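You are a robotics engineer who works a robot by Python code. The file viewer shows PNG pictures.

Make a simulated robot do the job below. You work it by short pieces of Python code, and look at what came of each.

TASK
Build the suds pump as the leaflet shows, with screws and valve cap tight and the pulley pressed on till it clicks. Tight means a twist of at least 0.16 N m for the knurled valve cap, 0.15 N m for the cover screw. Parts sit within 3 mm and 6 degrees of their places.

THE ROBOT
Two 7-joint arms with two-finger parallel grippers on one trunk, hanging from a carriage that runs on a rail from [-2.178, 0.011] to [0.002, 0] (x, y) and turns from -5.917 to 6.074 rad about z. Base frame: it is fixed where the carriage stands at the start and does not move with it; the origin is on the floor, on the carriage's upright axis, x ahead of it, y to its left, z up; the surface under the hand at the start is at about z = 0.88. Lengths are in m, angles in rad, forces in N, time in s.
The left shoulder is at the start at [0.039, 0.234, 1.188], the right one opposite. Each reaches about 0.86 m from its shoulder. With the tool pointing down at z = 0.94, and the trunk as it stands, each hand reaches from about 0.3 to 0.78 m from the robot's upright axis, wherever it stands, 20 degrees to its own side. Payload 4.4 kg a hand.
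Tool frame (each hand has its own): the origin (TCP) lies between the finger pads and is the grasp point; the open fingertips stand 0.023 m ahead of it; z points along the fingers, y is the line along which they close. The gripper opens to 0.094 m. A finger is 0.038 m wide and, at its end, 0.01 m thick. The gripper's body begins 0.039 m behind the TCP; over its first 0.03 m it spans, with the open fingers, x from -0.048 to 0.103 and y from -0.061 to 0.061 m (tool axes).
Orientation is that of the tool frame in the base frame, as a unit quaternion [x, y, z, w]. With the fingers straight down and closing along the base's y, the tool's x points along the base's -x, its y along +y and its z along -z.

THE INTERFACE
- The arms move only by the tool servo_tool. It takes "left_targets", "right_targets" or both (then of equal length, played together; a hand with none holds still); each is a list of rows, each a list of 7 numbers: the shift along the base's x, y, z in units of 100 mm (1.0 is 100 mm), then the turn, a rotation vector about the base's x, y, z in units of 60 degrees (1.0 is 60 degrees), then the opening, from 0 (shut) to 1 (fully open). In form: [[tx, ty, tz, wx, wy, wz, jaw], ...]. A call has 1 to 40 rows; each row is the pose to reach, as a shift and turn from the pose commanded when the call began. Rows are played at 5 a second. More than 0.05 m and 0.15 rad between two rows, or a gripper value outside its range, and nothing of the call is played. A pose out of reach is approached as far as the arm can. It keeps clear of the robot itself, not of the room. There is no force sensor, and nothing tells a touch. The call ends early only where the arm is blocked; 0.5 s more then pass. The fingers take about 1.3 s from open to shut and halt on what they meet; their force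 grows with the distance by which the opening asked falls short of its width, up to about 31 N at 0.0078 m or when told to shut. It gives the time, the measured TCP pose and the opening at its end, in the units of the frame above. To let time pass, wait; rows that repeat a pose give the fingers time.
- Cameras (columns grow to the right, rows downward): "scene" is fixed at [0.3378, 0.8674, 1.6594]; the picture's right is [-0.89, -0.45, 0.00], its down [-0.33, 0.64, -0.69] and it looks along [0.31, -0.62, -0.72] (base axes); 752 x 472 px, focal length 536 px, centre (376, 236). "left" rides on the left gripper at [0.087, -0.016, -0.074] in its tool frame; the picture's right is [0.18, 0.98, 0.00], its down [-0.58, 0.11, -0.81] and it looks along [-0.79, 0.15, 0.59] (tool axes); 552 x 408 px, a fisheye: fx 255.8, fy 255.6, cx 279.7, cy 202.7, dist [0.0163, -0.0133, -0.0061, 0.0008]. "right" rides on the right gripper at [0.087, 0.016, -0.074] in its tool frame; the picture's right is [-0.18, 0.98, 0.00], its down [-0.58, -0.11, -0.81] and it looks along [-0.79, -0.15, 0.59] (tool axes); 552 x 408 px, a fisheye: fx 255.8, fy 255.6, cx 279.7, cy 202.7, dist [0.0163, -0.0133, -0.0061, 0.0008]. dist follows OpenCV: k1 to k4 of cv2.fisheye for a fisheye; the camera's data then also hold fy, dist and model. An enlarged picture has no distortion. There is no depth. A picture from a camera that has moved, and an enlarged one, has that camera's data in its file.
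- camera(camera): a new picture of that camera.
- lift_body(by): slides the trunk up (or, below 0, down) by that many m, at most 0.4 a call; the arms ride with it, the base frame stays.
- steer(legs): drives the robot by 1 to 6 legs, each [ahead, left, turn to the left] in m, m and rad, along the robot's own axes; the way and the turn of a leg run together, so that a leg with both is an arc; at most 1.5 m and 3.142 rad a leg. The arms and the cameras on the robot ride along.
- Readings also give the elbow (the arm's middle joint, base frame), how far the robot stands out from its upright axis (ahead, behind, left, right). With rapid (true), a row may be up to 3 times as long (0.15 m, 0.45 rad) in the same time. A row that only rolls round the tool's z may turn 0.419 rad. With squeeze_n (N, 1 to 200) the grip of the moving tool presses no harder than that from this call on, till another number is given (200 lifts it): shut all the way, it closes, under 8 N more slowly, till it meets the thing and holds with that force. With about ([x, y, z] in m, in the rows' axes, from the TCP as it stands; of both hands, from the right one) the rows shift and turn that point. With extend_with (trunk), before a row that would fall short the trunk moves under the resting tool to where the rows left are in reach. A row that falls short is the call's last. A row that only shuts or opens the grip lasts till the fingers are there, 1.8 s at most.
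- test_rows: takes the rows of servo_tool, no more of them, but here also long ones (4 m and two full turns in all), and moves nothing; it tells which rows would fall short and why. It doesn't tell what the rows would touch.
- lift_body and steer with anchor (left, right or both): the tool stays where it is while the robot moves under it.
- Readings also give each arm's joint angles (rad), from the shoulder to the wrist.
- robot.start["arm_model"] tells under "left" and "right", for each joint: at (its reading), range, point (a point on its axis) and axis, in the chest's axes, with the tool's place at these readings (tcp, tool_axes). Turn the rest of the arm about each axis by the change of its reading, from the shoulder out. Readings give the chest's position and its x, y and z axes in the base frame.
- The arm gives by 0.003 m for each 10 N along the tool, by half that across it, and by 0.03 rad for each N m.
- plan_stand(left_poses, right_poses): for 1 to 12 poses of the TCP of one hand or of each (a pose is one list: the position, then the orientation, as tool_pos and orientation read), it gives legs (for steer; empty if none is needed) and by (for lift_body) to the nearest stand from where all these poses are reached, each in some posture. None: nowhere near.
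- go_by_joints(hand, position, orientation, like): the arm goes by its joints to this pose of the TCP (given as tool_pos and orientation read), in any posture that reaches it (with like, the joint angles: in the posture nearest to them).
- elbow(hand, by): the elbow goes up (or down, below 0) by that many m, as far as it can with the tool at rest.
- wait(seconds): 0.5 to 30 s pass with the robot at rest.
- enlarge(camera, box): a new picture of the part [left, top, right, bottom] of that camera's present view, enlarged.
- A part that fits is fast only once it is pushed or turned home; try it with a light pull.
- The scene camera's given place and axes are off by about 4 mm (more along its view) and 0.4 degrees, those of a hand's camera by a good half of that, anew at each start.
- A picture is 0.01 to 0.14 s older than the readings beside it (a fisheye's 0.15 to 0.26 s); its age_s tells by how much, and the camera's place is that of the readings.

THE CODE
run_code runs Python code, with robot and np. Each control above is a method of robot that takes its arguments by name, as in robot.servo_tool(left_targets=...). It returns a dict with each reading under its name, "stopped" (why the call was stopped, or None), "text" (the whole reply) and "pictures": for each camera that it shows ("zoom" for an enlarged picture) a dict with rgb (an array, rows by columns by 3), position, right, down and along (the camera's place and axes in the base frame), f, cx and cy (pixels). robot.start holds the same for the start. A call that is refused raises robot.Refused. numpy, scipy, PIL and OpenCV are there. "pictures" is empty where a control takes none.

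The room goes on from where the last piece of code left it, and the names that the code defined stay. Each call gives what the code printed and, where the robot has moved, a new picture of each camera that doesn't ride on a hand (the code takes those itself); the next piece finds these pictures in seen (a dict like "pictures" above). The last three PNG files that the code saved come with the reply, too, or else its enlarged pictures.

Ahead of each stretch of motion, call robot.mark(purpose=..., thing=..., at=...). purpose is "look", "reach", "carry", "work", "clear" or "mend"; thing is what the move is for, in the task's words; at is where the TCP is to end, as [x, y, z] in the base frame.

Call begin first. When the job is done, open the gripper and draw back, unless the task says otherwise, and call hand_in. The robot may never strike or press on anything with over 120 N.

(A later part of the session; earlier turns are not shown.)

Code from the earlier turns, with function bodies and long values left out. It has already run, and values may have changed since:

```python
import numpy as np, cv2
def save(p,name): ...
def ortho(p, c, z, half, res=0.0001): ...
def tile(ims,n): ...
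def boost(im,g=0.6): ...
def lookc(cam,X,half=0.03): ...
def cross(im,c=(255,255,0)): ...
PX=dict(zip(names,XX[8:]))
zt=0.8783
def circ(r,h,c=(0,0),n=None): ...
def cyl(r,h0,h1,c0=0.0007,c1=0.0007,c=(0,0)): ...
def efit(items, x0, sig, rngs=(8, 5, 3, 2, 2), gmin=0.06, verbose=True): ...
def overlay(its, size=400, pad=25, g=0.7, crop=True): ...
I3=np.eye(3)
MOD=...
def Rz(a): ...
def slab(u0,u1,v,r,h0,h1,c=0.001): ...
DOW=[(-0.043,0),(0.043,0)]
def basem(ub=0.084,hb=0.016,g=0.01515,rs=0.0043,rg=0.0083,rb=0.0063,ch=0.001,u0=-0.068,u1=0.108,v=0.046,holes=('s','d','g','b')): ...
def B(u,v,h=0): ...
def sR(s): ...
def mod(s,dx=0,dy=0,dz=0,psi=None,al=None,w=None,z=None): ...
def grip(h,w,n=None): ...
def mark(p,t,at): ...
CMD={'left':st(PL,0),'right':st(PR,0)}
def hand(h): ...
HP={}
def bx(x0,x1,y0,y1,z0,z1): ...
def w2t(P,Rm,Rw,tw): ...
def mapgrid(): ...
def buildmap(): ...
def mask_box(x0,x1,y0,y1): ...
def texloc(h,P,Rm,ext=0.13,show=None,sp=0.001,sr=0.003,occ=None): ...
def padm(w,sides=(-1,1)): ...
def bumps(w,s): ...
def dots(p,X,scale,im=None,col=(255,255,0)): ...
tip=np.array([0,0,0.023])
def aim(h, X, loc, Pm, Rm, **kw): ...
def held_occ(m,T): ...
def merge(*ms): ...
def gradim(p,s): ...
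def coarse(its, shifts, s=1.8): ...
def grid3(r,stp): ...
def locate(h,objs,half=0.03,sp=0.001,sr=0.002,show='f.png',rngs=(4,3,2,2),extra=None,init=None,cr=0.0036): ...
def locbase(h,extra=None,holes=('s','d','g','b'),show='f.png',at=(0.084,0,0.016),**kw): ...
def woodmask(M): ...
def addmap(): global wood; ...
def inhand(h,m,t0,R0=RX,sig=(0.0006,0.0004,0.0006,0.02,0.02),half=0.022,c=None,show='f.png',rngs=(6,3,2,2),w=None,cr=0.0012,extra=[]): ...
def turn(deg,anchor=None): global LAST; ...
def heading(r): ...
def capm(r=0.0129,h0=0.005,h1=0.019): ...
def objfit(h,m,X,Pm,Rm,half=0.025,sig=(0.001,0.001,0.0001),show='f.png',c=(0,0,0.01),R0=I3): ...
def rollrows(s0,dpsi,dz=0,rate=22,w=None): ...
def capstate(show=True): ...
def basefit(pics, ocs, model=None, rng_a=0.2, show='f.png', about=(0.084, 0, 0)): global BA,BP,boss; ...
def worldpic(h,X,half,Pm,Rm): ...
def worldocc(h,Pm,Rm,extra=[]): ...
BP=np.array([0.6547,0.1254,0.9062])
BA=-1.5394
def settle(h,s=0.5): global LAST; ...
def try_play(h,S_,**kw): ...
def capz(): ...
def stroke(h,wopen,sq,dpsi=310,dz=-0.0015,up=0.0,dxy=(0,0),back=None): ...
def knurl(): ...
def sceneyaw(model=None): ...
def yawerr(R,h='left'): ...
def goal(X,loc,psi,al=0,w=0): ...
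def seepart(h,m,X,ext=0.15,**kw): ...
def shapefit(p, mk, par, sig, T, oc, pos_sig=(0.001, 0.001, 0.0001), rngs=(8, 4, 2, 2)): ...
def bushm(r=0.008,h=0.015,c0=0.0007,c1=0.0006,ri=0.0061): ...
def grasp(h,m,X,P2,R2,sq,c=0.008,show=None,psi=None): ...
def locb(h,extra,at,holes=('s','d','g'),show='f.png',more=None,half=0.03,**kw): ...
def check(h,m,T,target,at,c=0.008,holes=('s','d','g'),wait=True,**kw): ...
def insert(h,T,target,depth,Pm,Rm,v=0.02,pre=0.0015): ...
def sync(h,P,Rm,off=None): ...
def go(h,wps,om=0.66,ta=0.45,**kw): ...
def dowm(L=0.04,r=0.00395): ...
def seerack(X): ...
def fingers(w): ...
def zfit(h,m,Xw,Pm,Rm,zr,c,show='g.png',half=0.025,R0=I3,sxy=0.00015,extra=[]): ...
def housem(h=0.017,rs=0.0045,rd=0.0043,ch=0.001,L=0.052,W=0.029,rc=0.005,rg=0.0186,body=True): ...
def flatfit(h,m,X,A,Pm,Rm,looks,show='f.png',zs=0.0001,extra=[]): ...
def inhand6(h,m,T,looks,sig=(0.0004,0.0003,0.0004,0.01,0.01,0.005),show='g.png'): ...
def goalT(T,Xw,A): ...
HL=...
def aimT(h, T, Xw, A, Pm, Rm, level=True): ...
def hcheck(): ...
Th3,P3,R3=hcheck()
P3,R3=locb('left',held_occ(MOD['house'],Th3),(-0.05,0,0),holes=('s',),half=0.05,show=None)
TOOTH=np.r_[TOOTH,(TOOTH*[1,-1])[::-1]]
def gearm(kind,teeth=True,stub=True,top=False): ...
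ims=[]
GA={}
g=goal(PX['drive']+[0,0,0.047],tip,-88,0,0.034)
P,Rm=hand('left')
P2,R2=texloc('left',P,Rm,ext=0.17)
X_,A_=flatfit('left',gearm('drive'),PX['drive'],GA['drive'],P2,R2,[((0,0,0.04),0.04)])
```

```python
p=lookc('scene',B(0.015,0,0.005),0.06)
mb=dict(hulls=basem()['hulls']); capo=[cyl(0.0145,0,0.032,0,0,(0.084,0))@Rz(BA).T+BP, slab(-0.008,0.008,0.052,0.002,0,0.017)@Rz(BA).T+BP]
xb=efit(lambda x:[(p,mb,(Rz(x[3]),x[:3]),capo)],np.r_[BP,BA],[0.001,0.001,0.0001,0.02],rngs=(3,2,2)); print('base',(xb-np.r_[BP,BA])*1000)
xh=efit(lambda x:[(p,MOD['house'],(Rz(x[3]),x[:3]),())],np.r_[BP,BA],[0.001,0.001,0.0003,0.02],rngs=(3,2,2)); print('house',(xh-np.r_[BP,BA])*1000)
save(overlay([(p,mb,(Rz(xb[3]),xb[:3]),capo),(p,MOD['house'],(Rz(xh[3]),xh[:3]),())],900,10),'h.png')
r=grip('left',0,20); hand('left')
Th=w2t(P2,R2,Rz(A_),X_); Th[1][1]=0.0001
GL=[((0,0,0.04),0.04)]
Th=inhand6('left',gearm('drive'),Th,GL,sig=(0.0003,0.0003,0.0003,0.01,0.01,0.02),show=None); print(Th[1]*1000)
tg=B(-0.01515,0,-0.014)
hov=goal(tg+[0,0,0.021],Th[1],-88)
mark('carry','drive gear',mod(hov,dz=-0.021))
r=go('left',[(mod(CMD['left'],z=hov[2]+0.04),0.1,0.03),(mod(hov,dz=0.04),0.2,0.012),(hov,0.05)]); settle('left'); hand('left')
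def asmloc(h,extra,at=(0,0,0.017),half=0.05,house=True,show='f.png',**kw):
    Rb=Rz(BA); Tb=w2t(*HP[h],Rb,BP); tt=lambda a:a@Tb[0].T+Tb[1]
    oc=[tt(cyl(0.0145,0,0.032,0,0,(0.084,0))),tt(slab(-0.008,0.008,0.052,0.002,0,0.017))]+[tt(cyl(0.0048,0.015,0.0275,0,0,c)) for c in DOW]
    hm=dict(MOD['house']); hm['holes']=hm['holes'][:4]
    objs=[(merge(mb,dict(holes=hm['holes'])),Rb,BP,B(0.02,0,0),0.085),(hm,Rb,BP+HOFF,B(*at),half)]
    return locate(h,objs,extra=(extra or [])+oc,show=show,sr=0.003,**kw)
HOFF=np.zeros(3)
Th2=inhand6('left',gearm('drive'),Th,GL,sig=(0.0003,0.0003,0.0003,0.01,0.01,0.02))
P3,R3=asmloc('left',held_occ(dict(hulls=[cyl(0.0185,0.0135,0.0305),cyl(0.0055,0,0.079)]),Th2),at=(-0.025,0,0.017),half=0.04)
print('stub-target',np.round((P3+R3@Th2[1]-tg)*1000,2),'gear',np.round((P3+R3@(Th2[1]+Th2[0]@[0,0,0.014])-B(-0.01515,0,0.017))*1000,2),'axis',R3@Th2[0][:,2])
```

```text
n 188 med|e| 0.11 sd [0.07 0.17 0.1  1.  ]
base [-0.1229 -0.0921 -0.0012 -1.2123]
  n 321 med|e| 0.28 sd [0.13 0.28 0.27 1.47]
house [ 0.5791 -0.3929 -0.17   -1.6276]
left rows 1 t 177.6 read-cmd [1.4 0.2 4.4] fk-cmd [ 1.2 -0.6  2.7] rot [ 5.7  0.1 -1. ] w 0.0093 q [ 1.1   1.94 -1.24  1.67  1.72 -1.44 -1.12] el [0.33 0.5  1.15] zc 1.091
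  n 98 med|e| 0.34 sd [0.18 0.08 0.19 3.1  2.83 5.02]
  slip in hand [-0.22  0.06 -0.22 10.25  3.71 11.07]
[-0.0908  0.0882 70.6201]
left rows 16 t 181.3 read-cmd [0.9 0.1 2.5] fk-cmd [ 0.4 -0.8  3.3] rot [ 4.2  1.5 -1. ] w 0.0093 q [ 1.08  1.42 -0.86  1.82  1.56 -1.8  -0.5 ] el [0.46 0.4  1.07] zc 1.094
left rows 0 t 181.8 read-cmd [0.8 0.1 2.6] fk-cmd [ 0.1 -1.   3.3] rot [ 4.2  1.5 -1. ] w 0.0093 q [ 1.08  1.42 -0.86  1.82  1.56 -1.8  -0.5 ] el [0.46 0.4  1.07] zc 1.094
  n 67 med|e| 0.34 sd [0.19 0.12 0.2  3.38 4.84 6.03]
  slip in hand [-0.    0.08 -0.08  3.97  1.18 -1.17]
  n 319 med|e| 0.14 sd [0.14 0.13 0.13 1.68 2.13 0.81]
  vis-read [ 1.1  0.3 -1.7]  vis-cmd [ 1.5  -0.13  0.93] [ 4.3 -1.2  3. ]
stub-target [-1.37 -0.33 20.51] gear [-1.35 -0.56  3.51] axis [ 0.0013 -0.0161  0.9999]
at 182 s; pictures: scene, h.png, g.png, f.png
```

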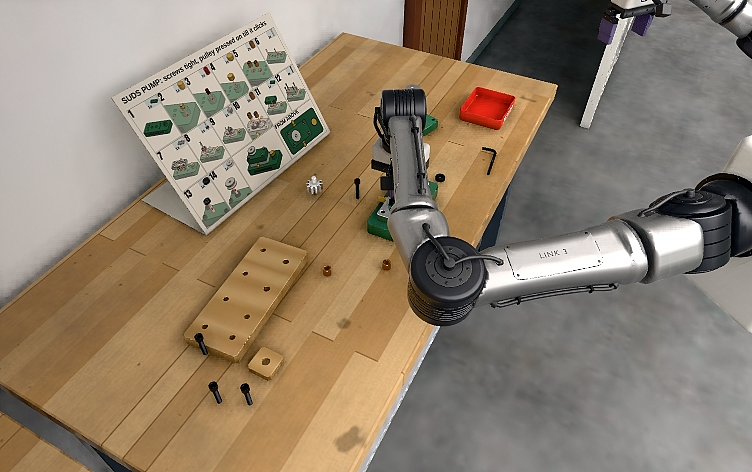

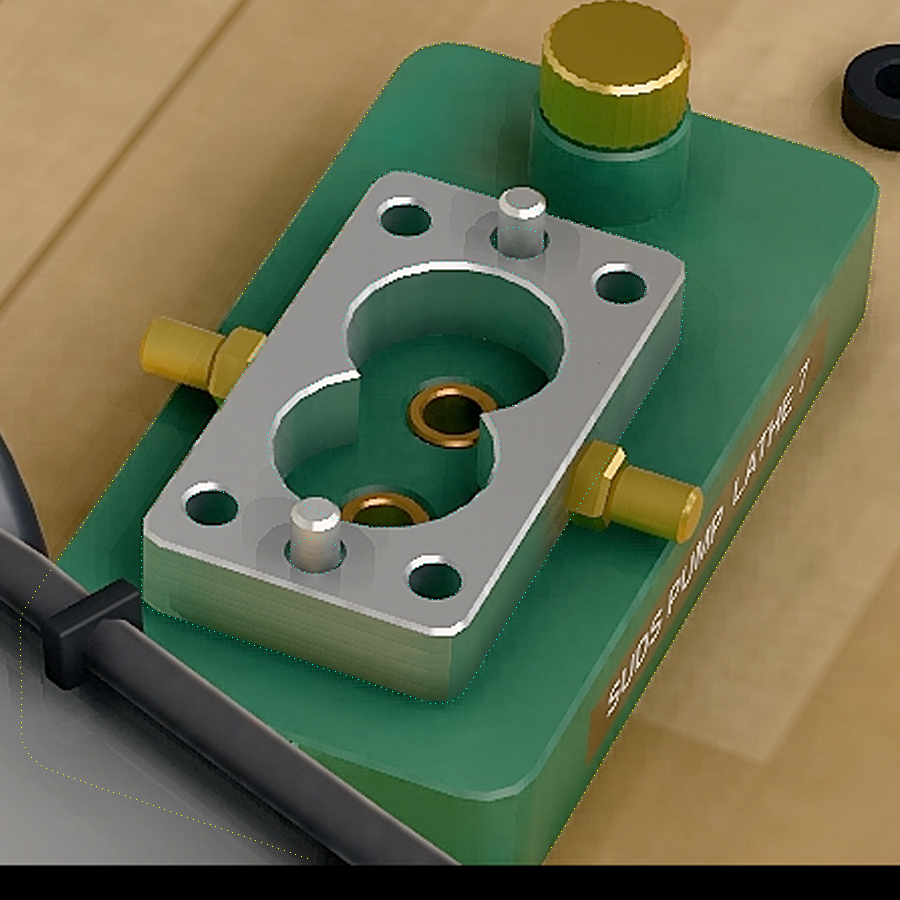

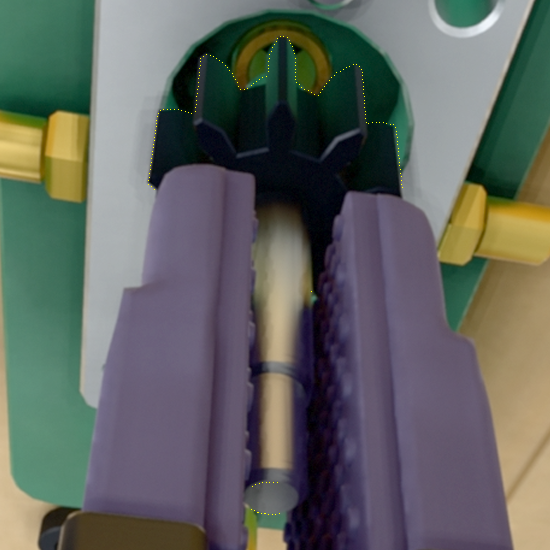

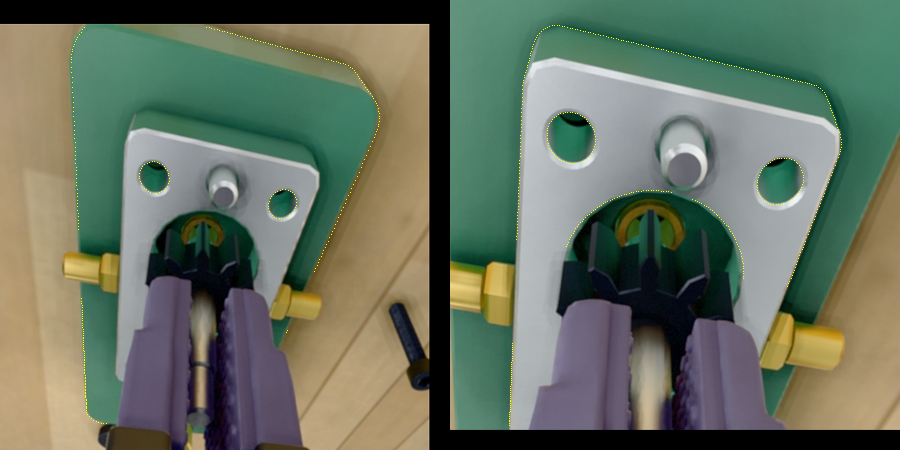

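```python
_g=gearm
def gearm(kind,**k):
    m=_g(kind,**k)
    if kind=='drive': m['hulls'][-1]=cyl(0.00395,0.061,0.0787,0,0.001); m['hulls'][-2]=cyl(0.00495,0.0295,0.0627,0,0.001); m['curves']=[circ(0.00297,0.0787)]
    return m
HOFF=np.array([0.00065,-0.0003,0])
Th=w2t(P2,R2,Rz(A_),X_); Th[1][1]=0.0001
def gcheck(kind,T,u,GL,settle_=True,show=True):
    if settle_: settle('left')
    hand('left')
    T2=inhand6('left',gearm(kind),T,GL,sig=(0.0003,0.0003,0.0003,0.005,0.005,0.02),show='g.png' if show else None)
    oc=held_occ(dict(hulls=[cyl(0.0185,0.0135,0.0305),cyl(0.0055,0,0.079 if kind=='drive' else 0.047)]),T2)
    if kind!='drive': oc+=held_occ(dict(hulls=[cyl(0.0057,0.01,0.066)]),w2t(*HP['left'],I3,B(-0.01515,0,0)))
    P3,R3=asmloc('left',oc,at=(u*1.3,0,0.017),half=0.04,show='f.png' if show else None)
    print('gear bottom - base top',np.round((P3+R3@(T2[1]+T2[0]@[0,0,0.014])-B(u,0,0))*1000,2),'axis',R3@T2[0][:,2],'phase %.1f'%((np.degrees(np.arctan2(*(R3@T2[0][:,0])[[1,0]])-BA))%36))
    return T2,P3,R3
Th2,P3,R3=gcheck('drive',Th,-0.01515,GL,False,False)
g=aim('left',tg+[0.0004,-0.0002,0.008],Th2[1],P3,R3)
r=go('left',[(mod(g,dz=0.0105),0.012,0.0007),(g,0.015)])
Th3,P3,R3=gcheck('drive',Th2,-0.01515,GL)
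```

```text
n 77 med|e| 0.44 sd [0.17 0.09 0.19 2.78 2.98 5.74]
  slip in hand [-0.03  0.   -0.04  0.01 -1.05  1.86]
  n 387 med|e| 0.16 sd [0.11 0.12 0.1  1.64 1.6  0.71]
  vis-read [ 2.   0.3 -1.6]  vis-cmd [ 2.35 -0.15  1.09] [0.4 2.6 1.7]
gear bottom - base top [-0.73 -1.11 20.41] axis [0.0015 0.0028 1.    ] phase 6.7
left rows 7 t 183.8 read-cmd [ 1.9 -0.3  2.3] fk-cmd [ 0.1 -0.5  2.8] rot [ 2.8  0.  -1. ] w 0.0093 q [ 1.05  1.43 -0.88  1.82  1.55 -1.76 -0.5 ] el [0.46 0.4  1.08] zc 1.094
left rows 0 t 184.4 read-cmd [ 1.8 -0.2  2.3] fk-cmd [ 0.1 -0.1  3.1] rot [-1.4 -1.4 -1. ] w 0.0093 q [ 1.05  1.44 -0.88  1.82  1.55 -1.76 -0.5 ] el [0.46 0.4  1.08] zc 1.094
  n 63 med|e| 0.37 sd [0.18 0.11 0.19 2.79 3.36 5.97]
  slip in hand [-0.03 -0.09  0.03 -0.98  0.86  0.59]
  n 320 med|e| 0.39 sd [0.11 0.11 0.11 1.81 1.91 0.79]
  vis-read [ 1.7 -0.6 -1.2]  vis-cmd [ 2.6  -0.52  1.18] [ 0.9  3.4 -0. ]
gear bottom - base top [ 0.5  -0.57  8.07] axis [0.0033 0.0032 1.    ] phase 6.6
at 184 s; pictures: scene, g.png, f.png
```

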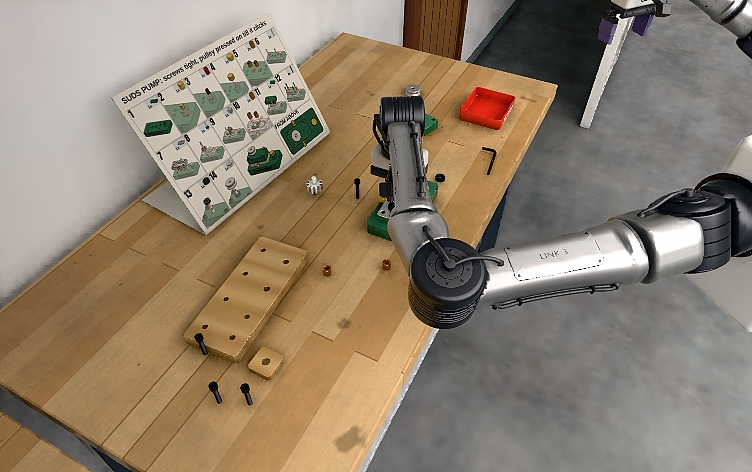

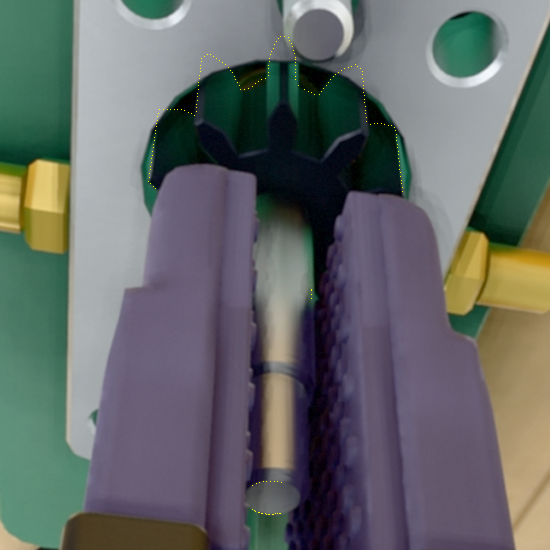

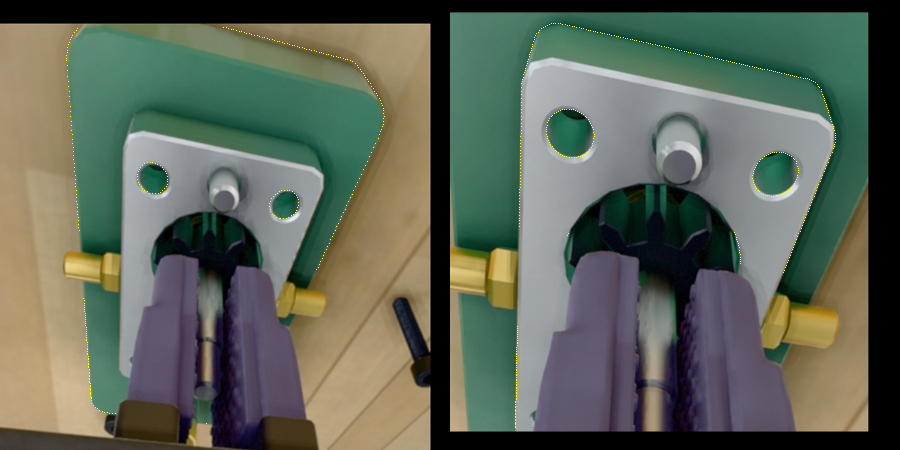

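```python
r=go('left',[(mod(CMD['left'],dx=-0.0003,dy=0.0003,dz=-0.0077),0.02)])
mark('clear','drive gear',mod(CMD['left'],dz=0.04))
r=grip('left',0.04); settle('left'); hand('left')
oc=held_occ(dict(hulls=[cyl(0.0057,0.01,0.066)]),w2t(*HP['left'],I3,B(-0.01515,0,0)))
P3,R3=asmloc('left',oc,at=(-0.02,0,0.017),half=0.04)
def geartop(kind):
    m=gearm(kind,top=True); return dict(hulls=m['hulls'][12:],curves=m['curves'],lines=m['lines'])
X_,A_=flatfit('left',geartop('drive'),B(-0.01515,0,-0.014),BA+np.radians(6.6),P3,R3,[((0,0,0.045),0.035)],zs=0.001,show='g.png',extra=[])
print('phase',np.degrees(A_-BA)%36); PHD=np.degrees(A_-BA)%36
```

```text
left rows 4 t 185.4 read-cmd [ 0.9 -0.4  3.7] fk-cmd [0.7 0.6 3.5] rot [-1.4  1.4 -1. ] w 0.0093 q [ 1.03  1.44 -0.88  1.82  1.55 -1.74 -0.51] el [0.46 0.4  1.07] zc 1.094
left rows 1 t 186.4 read-cmd [1.5 1.8 2. ] fk-cmd [0.6 0.6 3.7] rot [-1.4  1.4 -1. ] w 0.0403 q [ 1.03  1.44 -0.88  1.83  1.55 -1.74 -0.51] el [0.46 0.4  1.07] zc 1.094
left rows 0 t 186.9 read-cmd [1.4 1.7 2. ] fk-cmd [0.6 0.5 3.7] rot [-1.4  1.4 -1. ] w 0.0403 q [ 1.03  1.44 -0.88  1.83  1.55 -1.74 -0.51] el [0.46 0.4  1.07] zc 1.094
  n 198 med|e| 0.31 sd [0.1  0.11 0.12 1.83 2.08 1.33]
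  vis-read [ 1.6 -0.  -0.1]  vis-cmd [2.53 0.78 2.69] [ 0.5 -0.3 -0.8]
  n 162 med|e| 0.42 sd [0.03 0.15 0.16 2.91]
  obj [0.6541 0.1401 0.8929] -81.93 deg moved [-0.1  -0.45  0.69]
phase 6.269401455263721
at 187 s; pictures: scene, f.png, g.png
```

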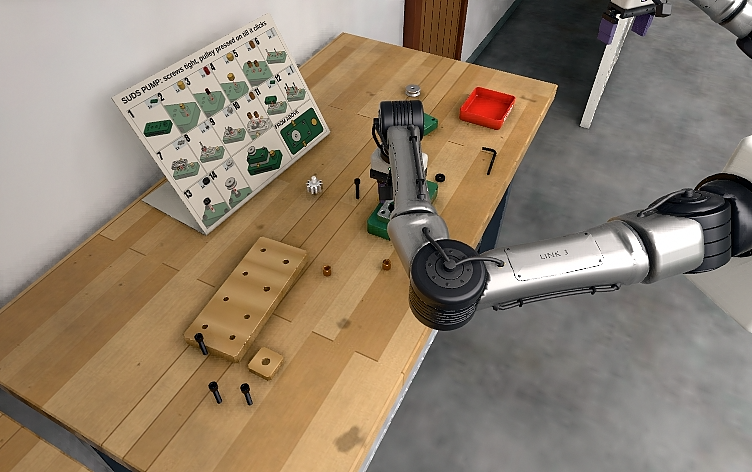

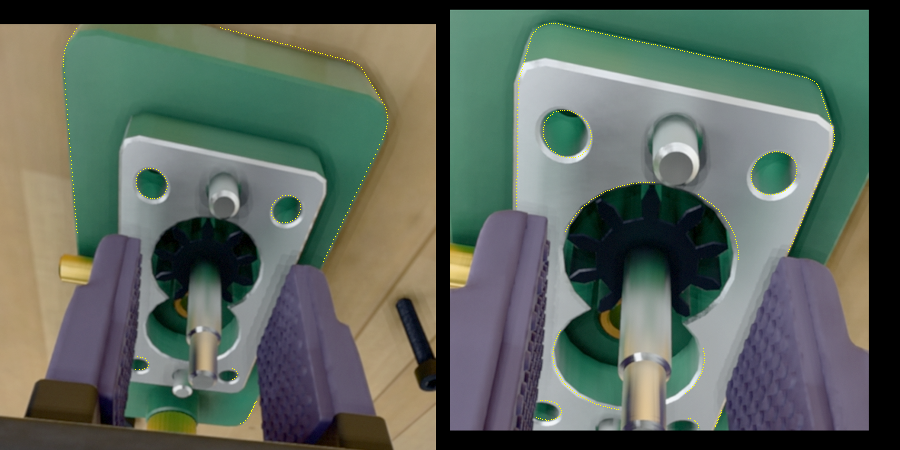

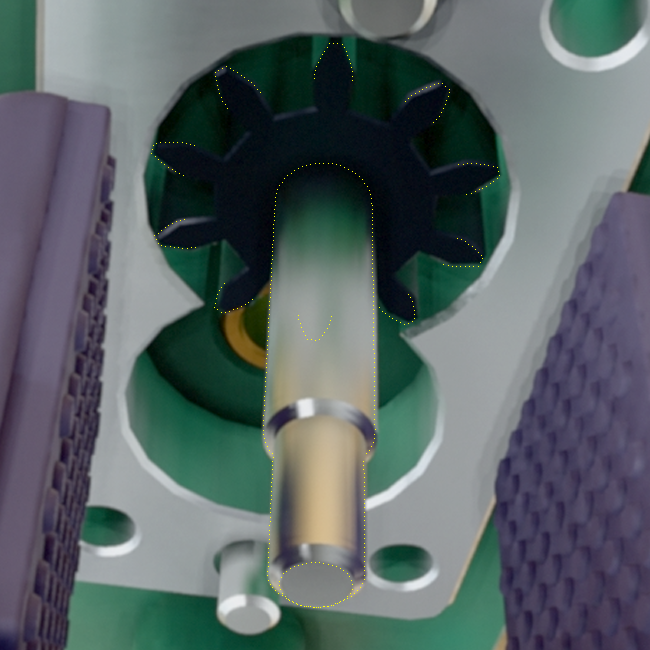

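```python
OFF=np.array([0.0026,0.0005,0.002])
g=goal(PX['idler']+[0,0,0.0335],tip,-91.6,0,0.03)
mark('reach','idler gear',g)
r=go('left',[(mod(CMD['left'],z=1.005),0.1,0.003),(mod(CMD['left'],z=1.02,dx=0.02),0.12,0.015),(mod(g,z=1.0),0.2,0.03),(mod(g,dz=0.02),0.1,0.005),(g,0.05)]); settle('left')
P,Rm=hand('left'); P2,R2=texloc('left',P,Rm,ext=0.17)
IL=[((0,0,0.027),0.03)]
X_,A_=flatfit('left',gearm('idler',top=True),PX['idler'],GA['idler'],P2,R2,IL); print(R2.T@(X_-P2)*1000)
p=lookc('scene',B(0.0,0,0.02),0.04); save(p,'g.png')
```

```text
left rows 14 t 190.1 read-cmd [0.8 1.5 1.8] fk-cmd [1.3 0.7 2.1] rot [-1.4  1.4  5.3] w 0.0302 q [ 1.34  0.95 -0.96  0.75  1.18 -1.74 -1.2 ] el [0.54 0.24 1.05] zc 1.090
left rows 0 t 190.6 read-cmd [0.7 1.6 1.8] fk-cmd [1.  0.8 2.1] rot [-1.4  1.4  5.3] w 0.0302 q [ 1.34  0.95 -0.96  0.75  1.18 -1.75 -1.2 ] el [0.54 0.24 1.05] zc 1.090
  tex n 135 med 0.05 d [ 1.9 -0.1 -1.   0.  -1.   0.4] sd [0.1 0.1 0.1 1.2 0.9 0.6] tex-cmd [2.89 1.18 0.94] [-1.9  1.2  6.4]
  n 173 med|e| 0.41 sd [0.03 0.08 0.09 1.49]
  obj [0.8504 0.1402 0.8784] -7.76 deg moved [-0.46  0.17  0.05]
[-0.4185 -0.6786 55.3892]
at 191 s; pictures: scene, f.png, g.png
```

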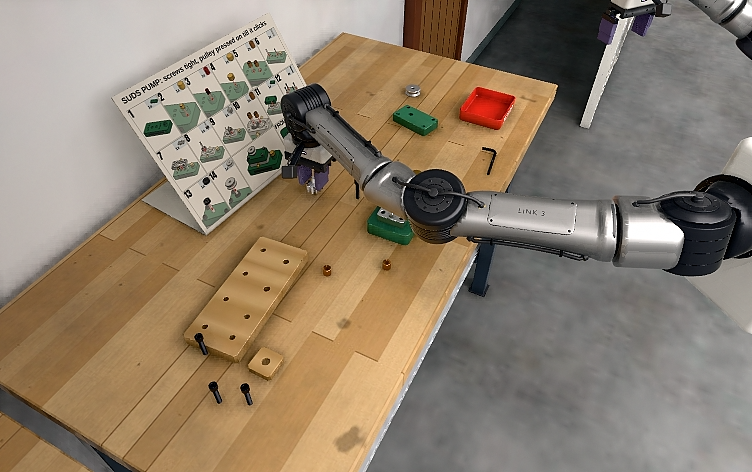

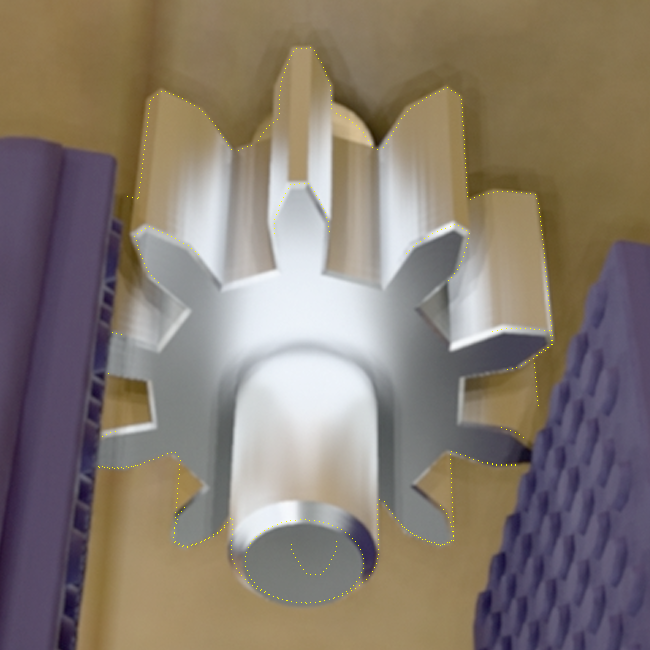

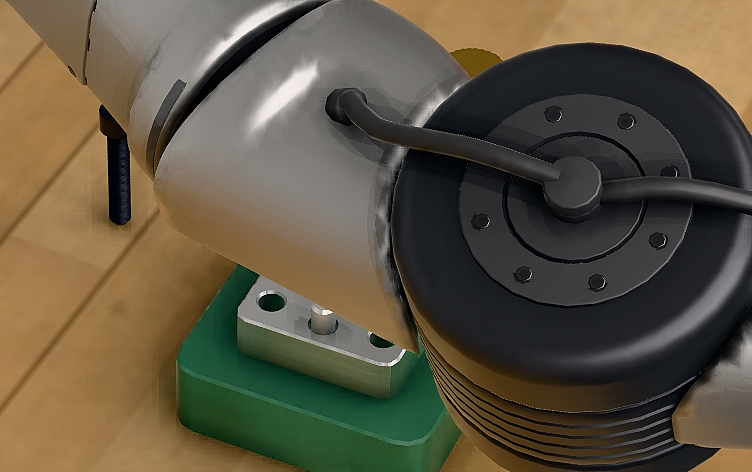

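```python
r=grip('left',0,20); hand('left')
Th=w2t(P2,R2,Rz(A_),X_); Th[1][1]=0.0001
Th=inhand6('left',gearm('idler',top=True),Th,IL,sig=(0.0003,0.0003,0.0003,0.005,0.005,0.03),show='h.png'); print(Th[1]*1000)
ph=np.degrees(np.arctan2(*(sR(CMD['left'])@Th[0][:,0])[[1,0]])-BA); want=(180-PHD+18)%36
dpsi=((want-ph+18)%36)-18; print(ph%36,want,dpsi)
tg=B(0.01515,0,-0.0135)
hov=goal(tg+[0.0003,0,0.021],Th[1],CMD['left'][3]+dpsi)
mark('carry','idler gear',mod(hov,dz=-0.021))
r=go('left',[(mod(CMD['left'],z=1.005),0.1,0.03),(mod(hov,z=1.005,dx=0.05),0.2,0.02),(mod(hov,z=1.005),0.12,0.01),(hov,0.05)])
_g2=gearm
Th2,P3,R3=gcheck('idler',Th,0.01515,IL)
```

```text
left rows 1 t 192.2 read-cmd [0.6 1.6 1.8] fk-cmd [1.  0.9 2.1] rot [-1.4  1.4  5.3] w 0.0093 q [ 1.34  0.95 -0.96  0.75  1.18 -1.75 -1.2 ] el [0.54 0.24 1.05] zc 1.090
  n 91 med|e| 0.30 sd [0.14 0.05 0.2  4.23 3.32 3.02]
  slip in hand [ 0.18  0.06 -0.12  3.3   0.96  6.88]
[-0.1293  0.1465 55.273 ]
8.469975703603481 11.730598544736267 3.260622841132786
left rows 15 t 195.6 read-cmd [ 0.7  0.9 -0.3] fk-cmd [0.6 0.7 1.4] rot [-1.4 -4.3 -2.1] w 0.0093 q [ 1.08  1.36 -0.89  1.82  1.52 -1.78 -0.45] el [0.48 0.38 1.06] zc 1.094
left rows 0 t 196.1 read-cmd [ 0.7  0.8 -0.3] fk-cmd [0.6 0.7 1.5] rot [-1.4 -4.3 -2.1] w 0.0093 q [ 1.08  1.36 -0.89  1.82  1.52 -1.78 -0.45] el [0.48 0.38 1.06] zc 1.094
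  n 54 med|e| 0.48 sd [0.16 0.07 0.22 3.73 4.32 4.27]
  slip in hand [ 0.04 -0.18 -0.22  2.8   1.49 -3.92]
  n 214 med|e| 0.14 sd [0.12 0.15 0.1  1.94 2.36 0.87]
  vis-read [ 2.6  0.2 -0.9]  vis-cmd [ 3.26  1.17 -0.11] [-2.1  0.4  0.3]
gear bottom - base top [ 0.73  0.6  19.6 ] axis [ 0.0013 -0.0062  1.    ] phase 11.5
at 196 s; pictures: scene, h.png, g.png, f.png
```

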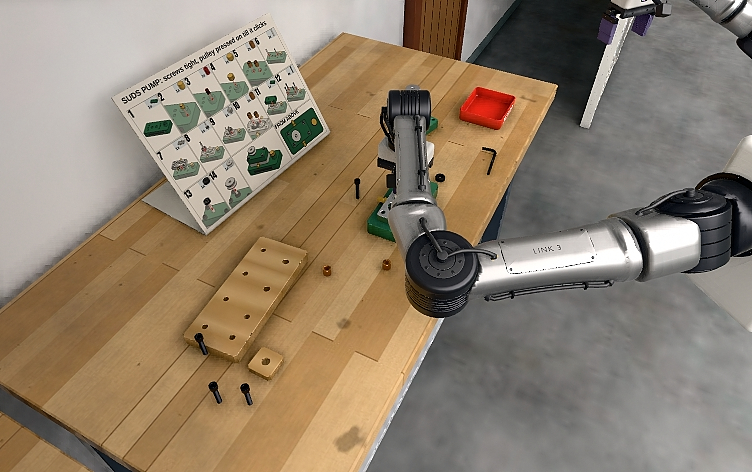

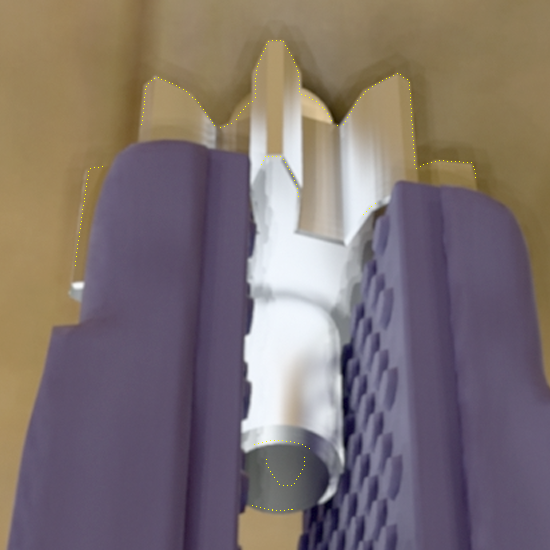

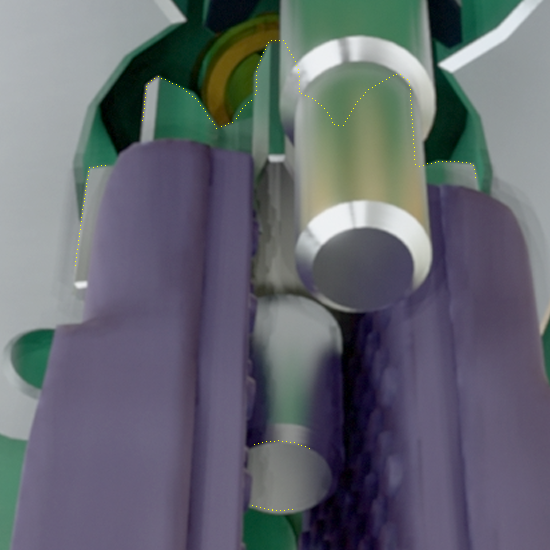

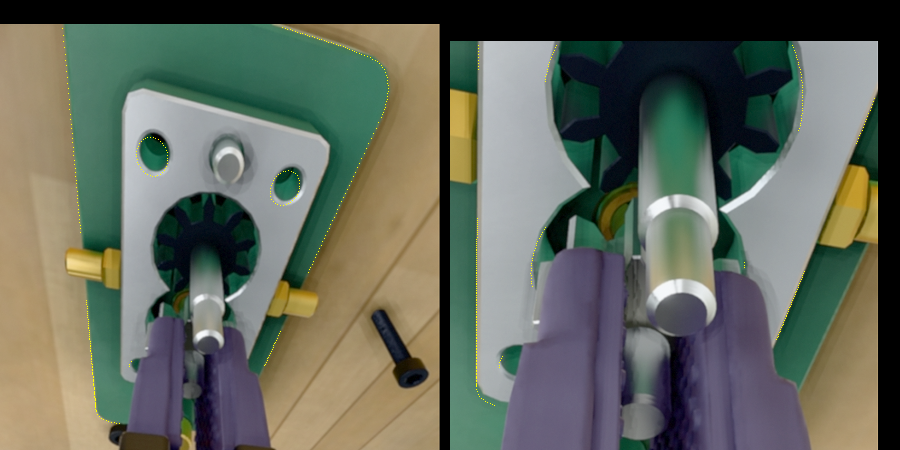

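```python
Xd,Ad=flatfit('left',geartop('drive'),B(-0.01515,0,-0.0135),BA+np.radians(PHD),P3,R3,[((0,0,0.032),0.028)],zs=0.0003,show=None); print(np.degrees(Ad-BA)%36)
assert abs(np.degrees(Ad-BA)%36-PHD)<1.5
g=aim('left',tg+[0.00035,-0.0002,0.0105],Th2[1],P3,R3)
r=go('left',[(mod(g,dz=0.0072),0.01,0.0005),(g,0.012)])
Th3,P3,R3=gcheck('idler',Th2,0.01515,IL)
```

```text
n 150 med|e| 0.42 sd [0.03 0.1  0.21 1.68]
  obj [0.6546 0.1416 0.8926] -81.28 deg moved [ 0.37  1.09 -0.15]
6.922557800831658
left rows 7 t 197.8 read-cmd [0.7 1.3 0.9] fk-cmd [0.3 1.2 0.8] rot [-1.4 -4.3 -2.1] w 0.0093 q [ 1.06  1.36 -0.9   1.82  1.51 -1.76 -0.45] el [0.48 0.38 1.06] zc 1.094
left rows 0 t 198.3 read-cmd [0.8 1.4 1.1] fk-cmd [0.3 1.2 0.8] rot [-1.4 -4.3 -2.1] w 0.0093 q [ 1.06  1.36 -0.9   1.82  1.51 -1.76 -0.45] el [0.48 0.38 1.06] zc 1.094
  n 40 med|e| 0.43 sd [0.17 0.07 0.22 3.36 3.68 5.8 ]
  slip in hand [ 0.08  0.04 -0.14  3.1   0.45 -9.08]
  n 230 med|e| 0.13 sd [0.09 0.14 0.11 1.83 1.83 0.9 ]
  vis-read [ 2.5  0.2 -0.3]  vis-cmd [2.46 1.71 0.67] [-2.  -2.5  0. ]
gear bottom - base top [-0.28  0.39 11.92] axis [-0.0014 -0.0093  1.    ] phase 11.0
at 198 s; pictures: scene, g.png, f.png
```

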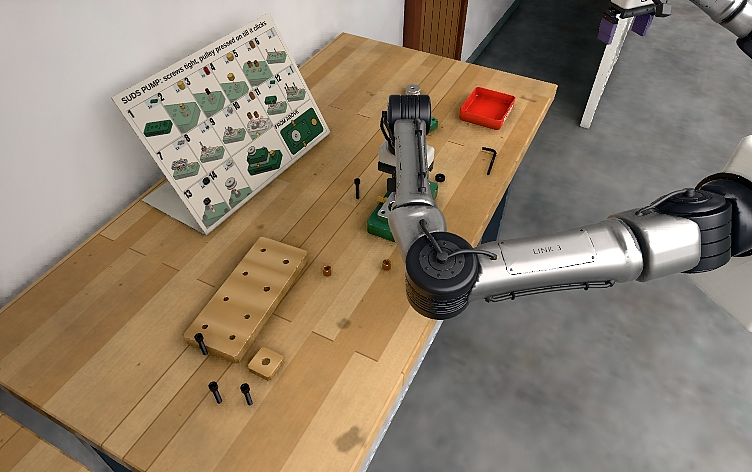

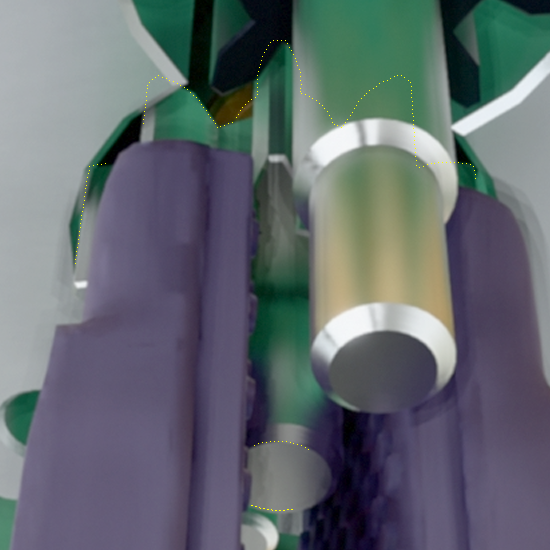

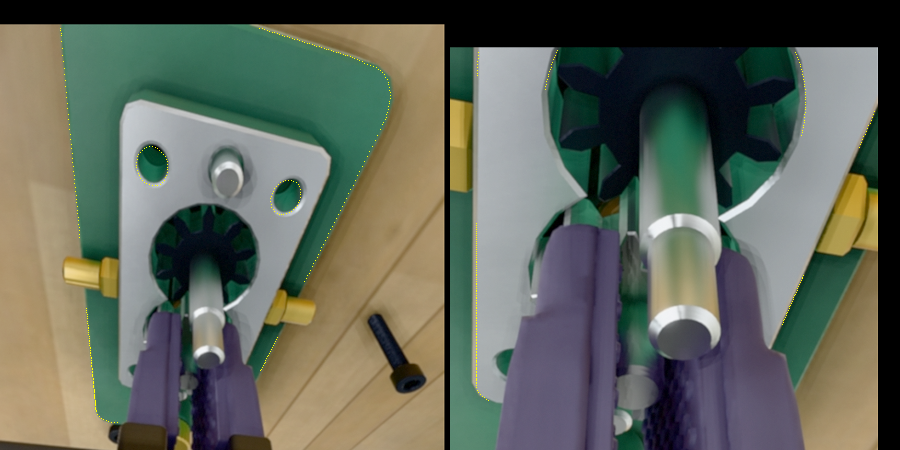

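```python
r=go('left',[(mod(CMD['left'],dx=0.0003,dy=-0.0003,dz=-0.0102),0.018)])
Th3,P3,R3=gcheck('idler',Th2,0.01515,IL,show=False)
zz=(P3+R3@(Th3[1]+Th3[0]@[0,0,0.014])-BP)[2]
if zz<0.0035:
    mark('clear','idler gear',mod(CMD['left'],dz=0.05))
    r=grip('left',0.036); settle('left'); hand('left')
    oc=held_occ(dict(hulls=[cyl(0.0057,0.01,0.066)]),w2t(*HP['left'],I3,B(-0.01515,0,0)))
    P3,R3=asmloc('left',oc,at=(0.015,0,0.017),half=0.04,show=None)
    X_,A_=flatfit('left',geartop('idler'),B(0.01515,0,-0.0135),BA+np.radians(11.3),P3,R3,[((0,0,0.033),0.03)],zs=0.001,show='g.png',extra=oc)
```

```text
left rows 6 t 199.8 read-cmd [ 0.8 -0.2  1.3] fk-cmd [-0.3  0.4  1. ] rot [-1.4 -4.3 -2.1] w 0.0093 q [ 1.04  1.36 -0.91  1.82  1.5  -1.74 -0.45] el [0.48 0.38 1.06] zc 1.094
left rows 0 t 200.3 read-cmd [ 0.7 -0.2  1.3] fk-cmd [-0.4  0.4  0.9] rot [-1.4 -4.3 -2.1] w 0.0093 q [ 1.04  1.36 -0.91  1.82  1.5  -1.74 -0.45] el [0.48 0.38 1.06] zc 1.094
  n 38 med|e| 0.30 sd [0.18 0.1  0.21 3.45 4.01 6.69]
  slip in hand [-0.08  0.   -0.11  0.39  1.29 -6.8 ]
  n 185 med|e| 0.11 sd [0.11 0.11 0.12 1.68 2.24 1.09]
  vis-read [ 2.4  0.7 -0.2]  vis-cmd [2.36 1.33 1.07] [-0.5 -1.7 -0.2]
gear bottom - base top [-0.17 -0.43  2.08] axis [ 0.0004 -0.0082  1.    ] phase 11.1
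left rows 1 t 201.1 read-cmd [ 0.7 -0.2  1.3] fk-cmd [-0.2  0.4  1.1] rot [-1.4 -4.3 -2.1] w 0.0364 q [ 1.04  1.36 -0.91  1.82  1.5  -1.74 -0.45] el [0.48 0.38 1.06] zc 1.094
left rows 0 t 201.6 read-cmd [ 0.8 -0.2  1.3] fk-cmd [-0.2  0.4  1.1] rot [-1.4 -4.3 -2.1] w 0.0364 q [ 1.04  1.36 -0.91  1.82  1.5  -1.74 -0.45] el [0.48 0.38 1.06] zc 1.094
  n 198 med|e| 0.17 sd [0.1  0.08 0.06 1.23 1.98 1.6 ]
  vis-read [ 2.3  0.6 -0.4]  vis-cmd [2.28 1.28 0.98] [ 0.2 -2.4 -0.1]
  n 104 med|e| 0.30 sd [0.05 0.3  0.3  3.61]
  obj [0.655 0.11  0.893] -77.01 deg moved [-0.22 -0.22  0.25]
at 202 s; pictures: scene, g.png
```

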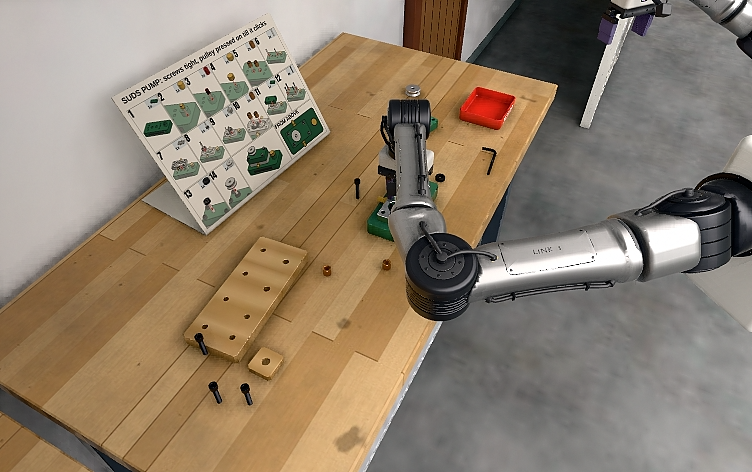

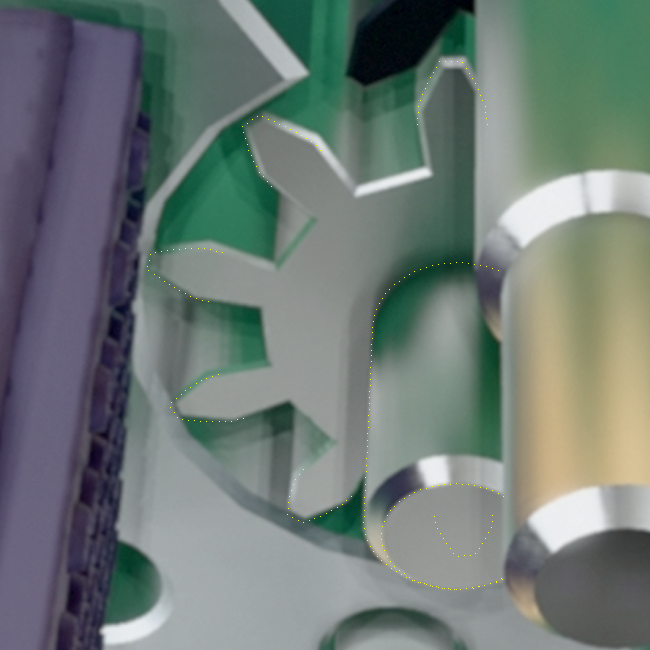

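```python
OFF=np.array([0.002,0.0012,0.0008])
X=np.r_[PX['b2'][:2],zt]
g=goal(X+[0,0,0.008],tip,-88,0,0.032)
mark('reach','bushing',g)
r=go('left',[(mod(CMD['left'],z=1.02),0.12,0.012),(mod(g,z=1.02),0.2,0.04),(mod(g,dz=0.02),0.12,0.005),(g,0.05)])
X,P2,R2=seepart('left',MOD['bush'],X,show=None)
e=R2.T@(X-P2)
p=lookc('scene',B(0.0,0,0.035),0.03); save(p,'h.png')
def bcheck(T,tg,at,wait=True,show=True,extra=[]):
    if wait: settle('left')
    hand('left'); oc=held_occ(dict(hulls=[cyl(0.0057,0.01,0.066)]),w2t(*HP['left'],I3,B(-0.01515,0,0)))
    T2=inhand('left',MOD['bush'],T[1],T[0],sig=(0.0002,0.0003,0.0002,0.005,0.005),c=T[1]+T[0]@[0,0,0.008],show='g.png' if show else None,cr=0.0006)
    P3,R3=asmloc('left',oc+held_occ(MOD['bush'],T2)+extra,at=at,half=0.045,show='f.png' if show else None)
    print('  part-target',np.round((P3+R3@T2[1]-tg)*1000,2)); return T2,P3,R3
if abs(e[1])<0.0015 and abs(e[2]-0.031)<0.0025:
    Th=grasp('left',MOD['bush'],X,P2,R2,12)
    tg=B(0.01515,0,0.0327)+[-0.0001,-0.0002,0]
    hov=goal(tg+[0,0,0.005],Th[1],-88)
    mark('carry','bushing',mod(hov,dz=-0.02))
    r=go('left',[(mod(CMD['left'],z=1.02),0.14,0.04),(mod(hov,z=1.02),0.18,0.008),(hov,0.06)])
    Th2,P3,R3=bcheck(Th,tg,(0.0,0,0.017))
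```

```text
left rows 15 t 205.0 read-cmd [1.3 0.6 2.1] fk-cmd [2.2 1.  1.4] rot [ 1.4  1.4 -1. ] w 0.0324 q [ 1.04  1.78 -1.2   1.92  1.62 -1.4  -0.71] el [0.38 0.47 1.13] zc 1.092
left rows 0 t 205.5 read-cmd [1.3 0.5 2.1] fk-cmd [2.1 1.1 1.4] rot [ 1.4  1.4 -1. ] w 0.0324 q [ 1.04  1.78 -1.2   1.92  1.62 -1.4  -0.71] el [0.38 0.47 1.13] zc 1.092
  tex n 104 med 0.07 d [ 1.1  0.3 -1.1 -0.5 -0.5  1.6] sd [0.1 0.1 0.  0.9 0.5 0.5] tex-cmd [2.28 0.92 0.72] [0.8 3.  1.5]
  n 137 med|e| 0.39 sd [0.02 0.08 0.09]
  obj [0.6194 0.2589 0.8783] moved [-0.04  0.04  0.04]
  part in tool [ 0.31 -0.22 30.88]
left rows 1 t 207.3 read-cmd [1.3 0.5 2. ] fk-cmd [2.1 1.1 1.4] rot [ 1.4  1.4 -1. ] w 0.0157 q [ 1.04  1.78 -1.2   1.92  1.62 -1.4  -0.71] el [0.38 0.47 1.13] zc 1.092
  n 131 med|e| 0.18 sd [0.1  0.05 0.12 3.48 3.31]
  in hand [ 0.42  0.14 30.76 11.46  6.5 ]
left rows 14 t 210.4 read-cmd [1.1 1.7 0.8] fk-cmd [1.7 1.  2. ] rot [ 1.4  1.4 -1. ] w 0.0157 q [ 1.18  1.36 -0.97  1.81  1.54 -1.8  -0.44] el [0.48 0.38 1.07] zc 1.089
left rows 0 t 210.9 read-cmd [1.2 1.8 1. ] fk-cmd [1.9 1.  2.4] rot [ 1.4  1.4 -1. ] w 0.0157 q [ 1.18  1.36 -0.97  1.81  1.54 -1.8  -0.44] el [0.48 0.38 1.07] zc 1.089
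  n 138 med|e| 0.22 sd [0.09 0.04 0.11 2.97 2.88]
  in hand [ 0.38  0.1  30.75 -4.09 -2.8 ]
  n 259 med|e| 0.26 sd [0.15 0.09 0.14 1.42 2.11 0.9 ]
  vis-read [ 1.5 -0.4 -0.6]  vis-cmd [2.99 1.26 1.19] [0.4 5.2 2.1]
  part-target [0.8  0.04 5.39]
at 211 s; pictures: scene, h.png, g.png, f.png
```

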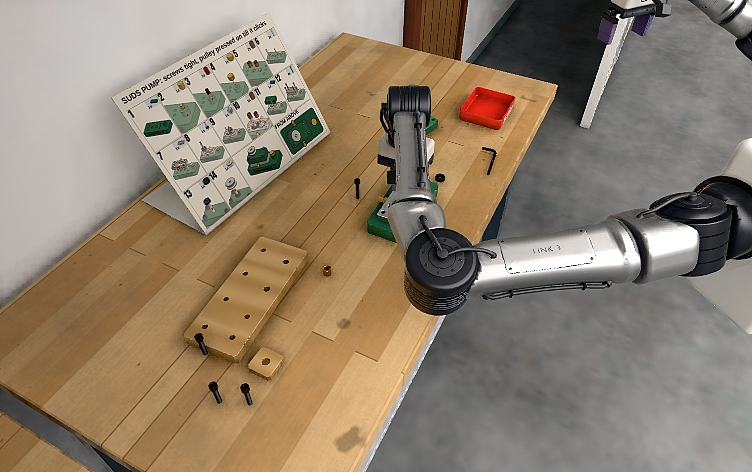

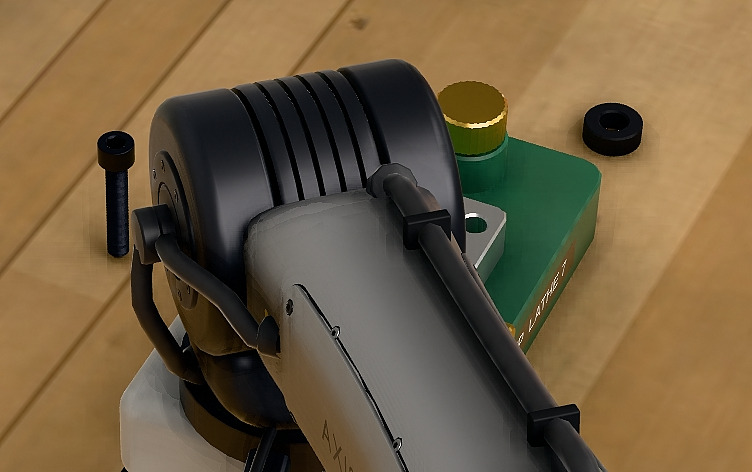

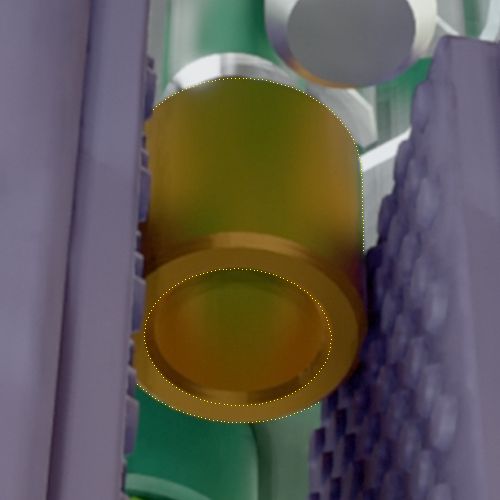

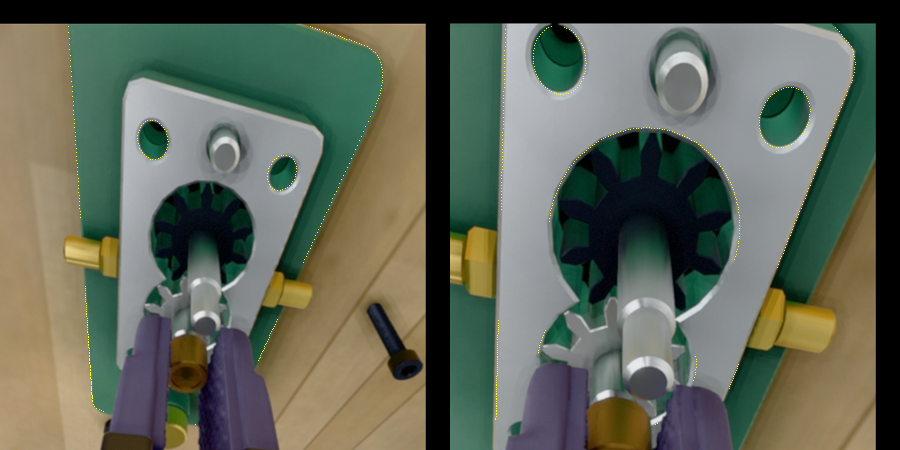

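```python
r=insert('left',Th2,tg,0.013,P3,R3)
Th3,P3,R3=bcheck(Th2,tg,(0.0,0,0.017),show=False)
d=(P3+R3@Th3[1]-tg)*1000
if d[2]<-10.5 and np.hypot(d[0],d[1])<1.2:
    mark('clear','bushing',mod(CMD['left'],dz=0.05))
    r=grip('left',0.034); hand('left'); 
    x=zfit('left',MOD['bush'],B(0.01515,0,0.0167),P3,R3,(-0.003,0.006),(0,0,0.01),extra=held_occ(dict(hulls=[cyl(0.0057,0.01,0.066)]),w2t(P3,R3,I3,B(-0.01515,0,0))),sxy=0.0003)
```

```text
left rows 7 t 212.6 read-cmd [1.8 1.  2.8] fk-cmd [2.1 1.2 3.4] rot [ 1.4  1.4 -1. ] w 0.0157 q [ 1.14  1.36 -0.98  1.81  1.53 -1.76 -0.44] el [0.48 0.38 1.06] zc 1.089
left rows 0 t 213.1 read-cmd [1.8 1.1 2.9] fk-cmd [2.1 1.2 3.4] rot [ 1.4  1.4 -1. ] w 0.0157 q [ 1.14  1.36 -0.98  1.81  1.53 -1.76 -0.44] el [0.48 0.38 1.06] zc 1.089
  n 89 med|e| 0.41 sd [0.1  0.06 0.12 3.88 3.6 ]
  in hand [ 0.49  0.05 30.68 -1.46 -1.85]
  n 237 med|e| 0.24 sd [0.13 0.08 0.12 1.43 2.23 1.04]
  vis-read [ 1.1 -0.4 -0.2]  vis-cmd [2.91 0.96 2.52] [4.8 3.8 1.9]
  part-target [ -0.1   -0.06 -11.59]
left rows 1 t 213.9 read-cmd [1.8 1.1 2.9] fk-cmd [2.1 1.2 3.4] rot [ 1.4  1.4 -1. ] w 0.0346 q [ 1.14  1.36 -0.98  1.81  1.53 -1.76 -0.44] el [0.48 0.38 1.06] zc 1.089
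  n 45 med|e| 0.24 sd [0.05 0.22 0.25]
  seat offset [-0.09 -0.02  0.68]
at 214 s; pictures: scene, g.png
```

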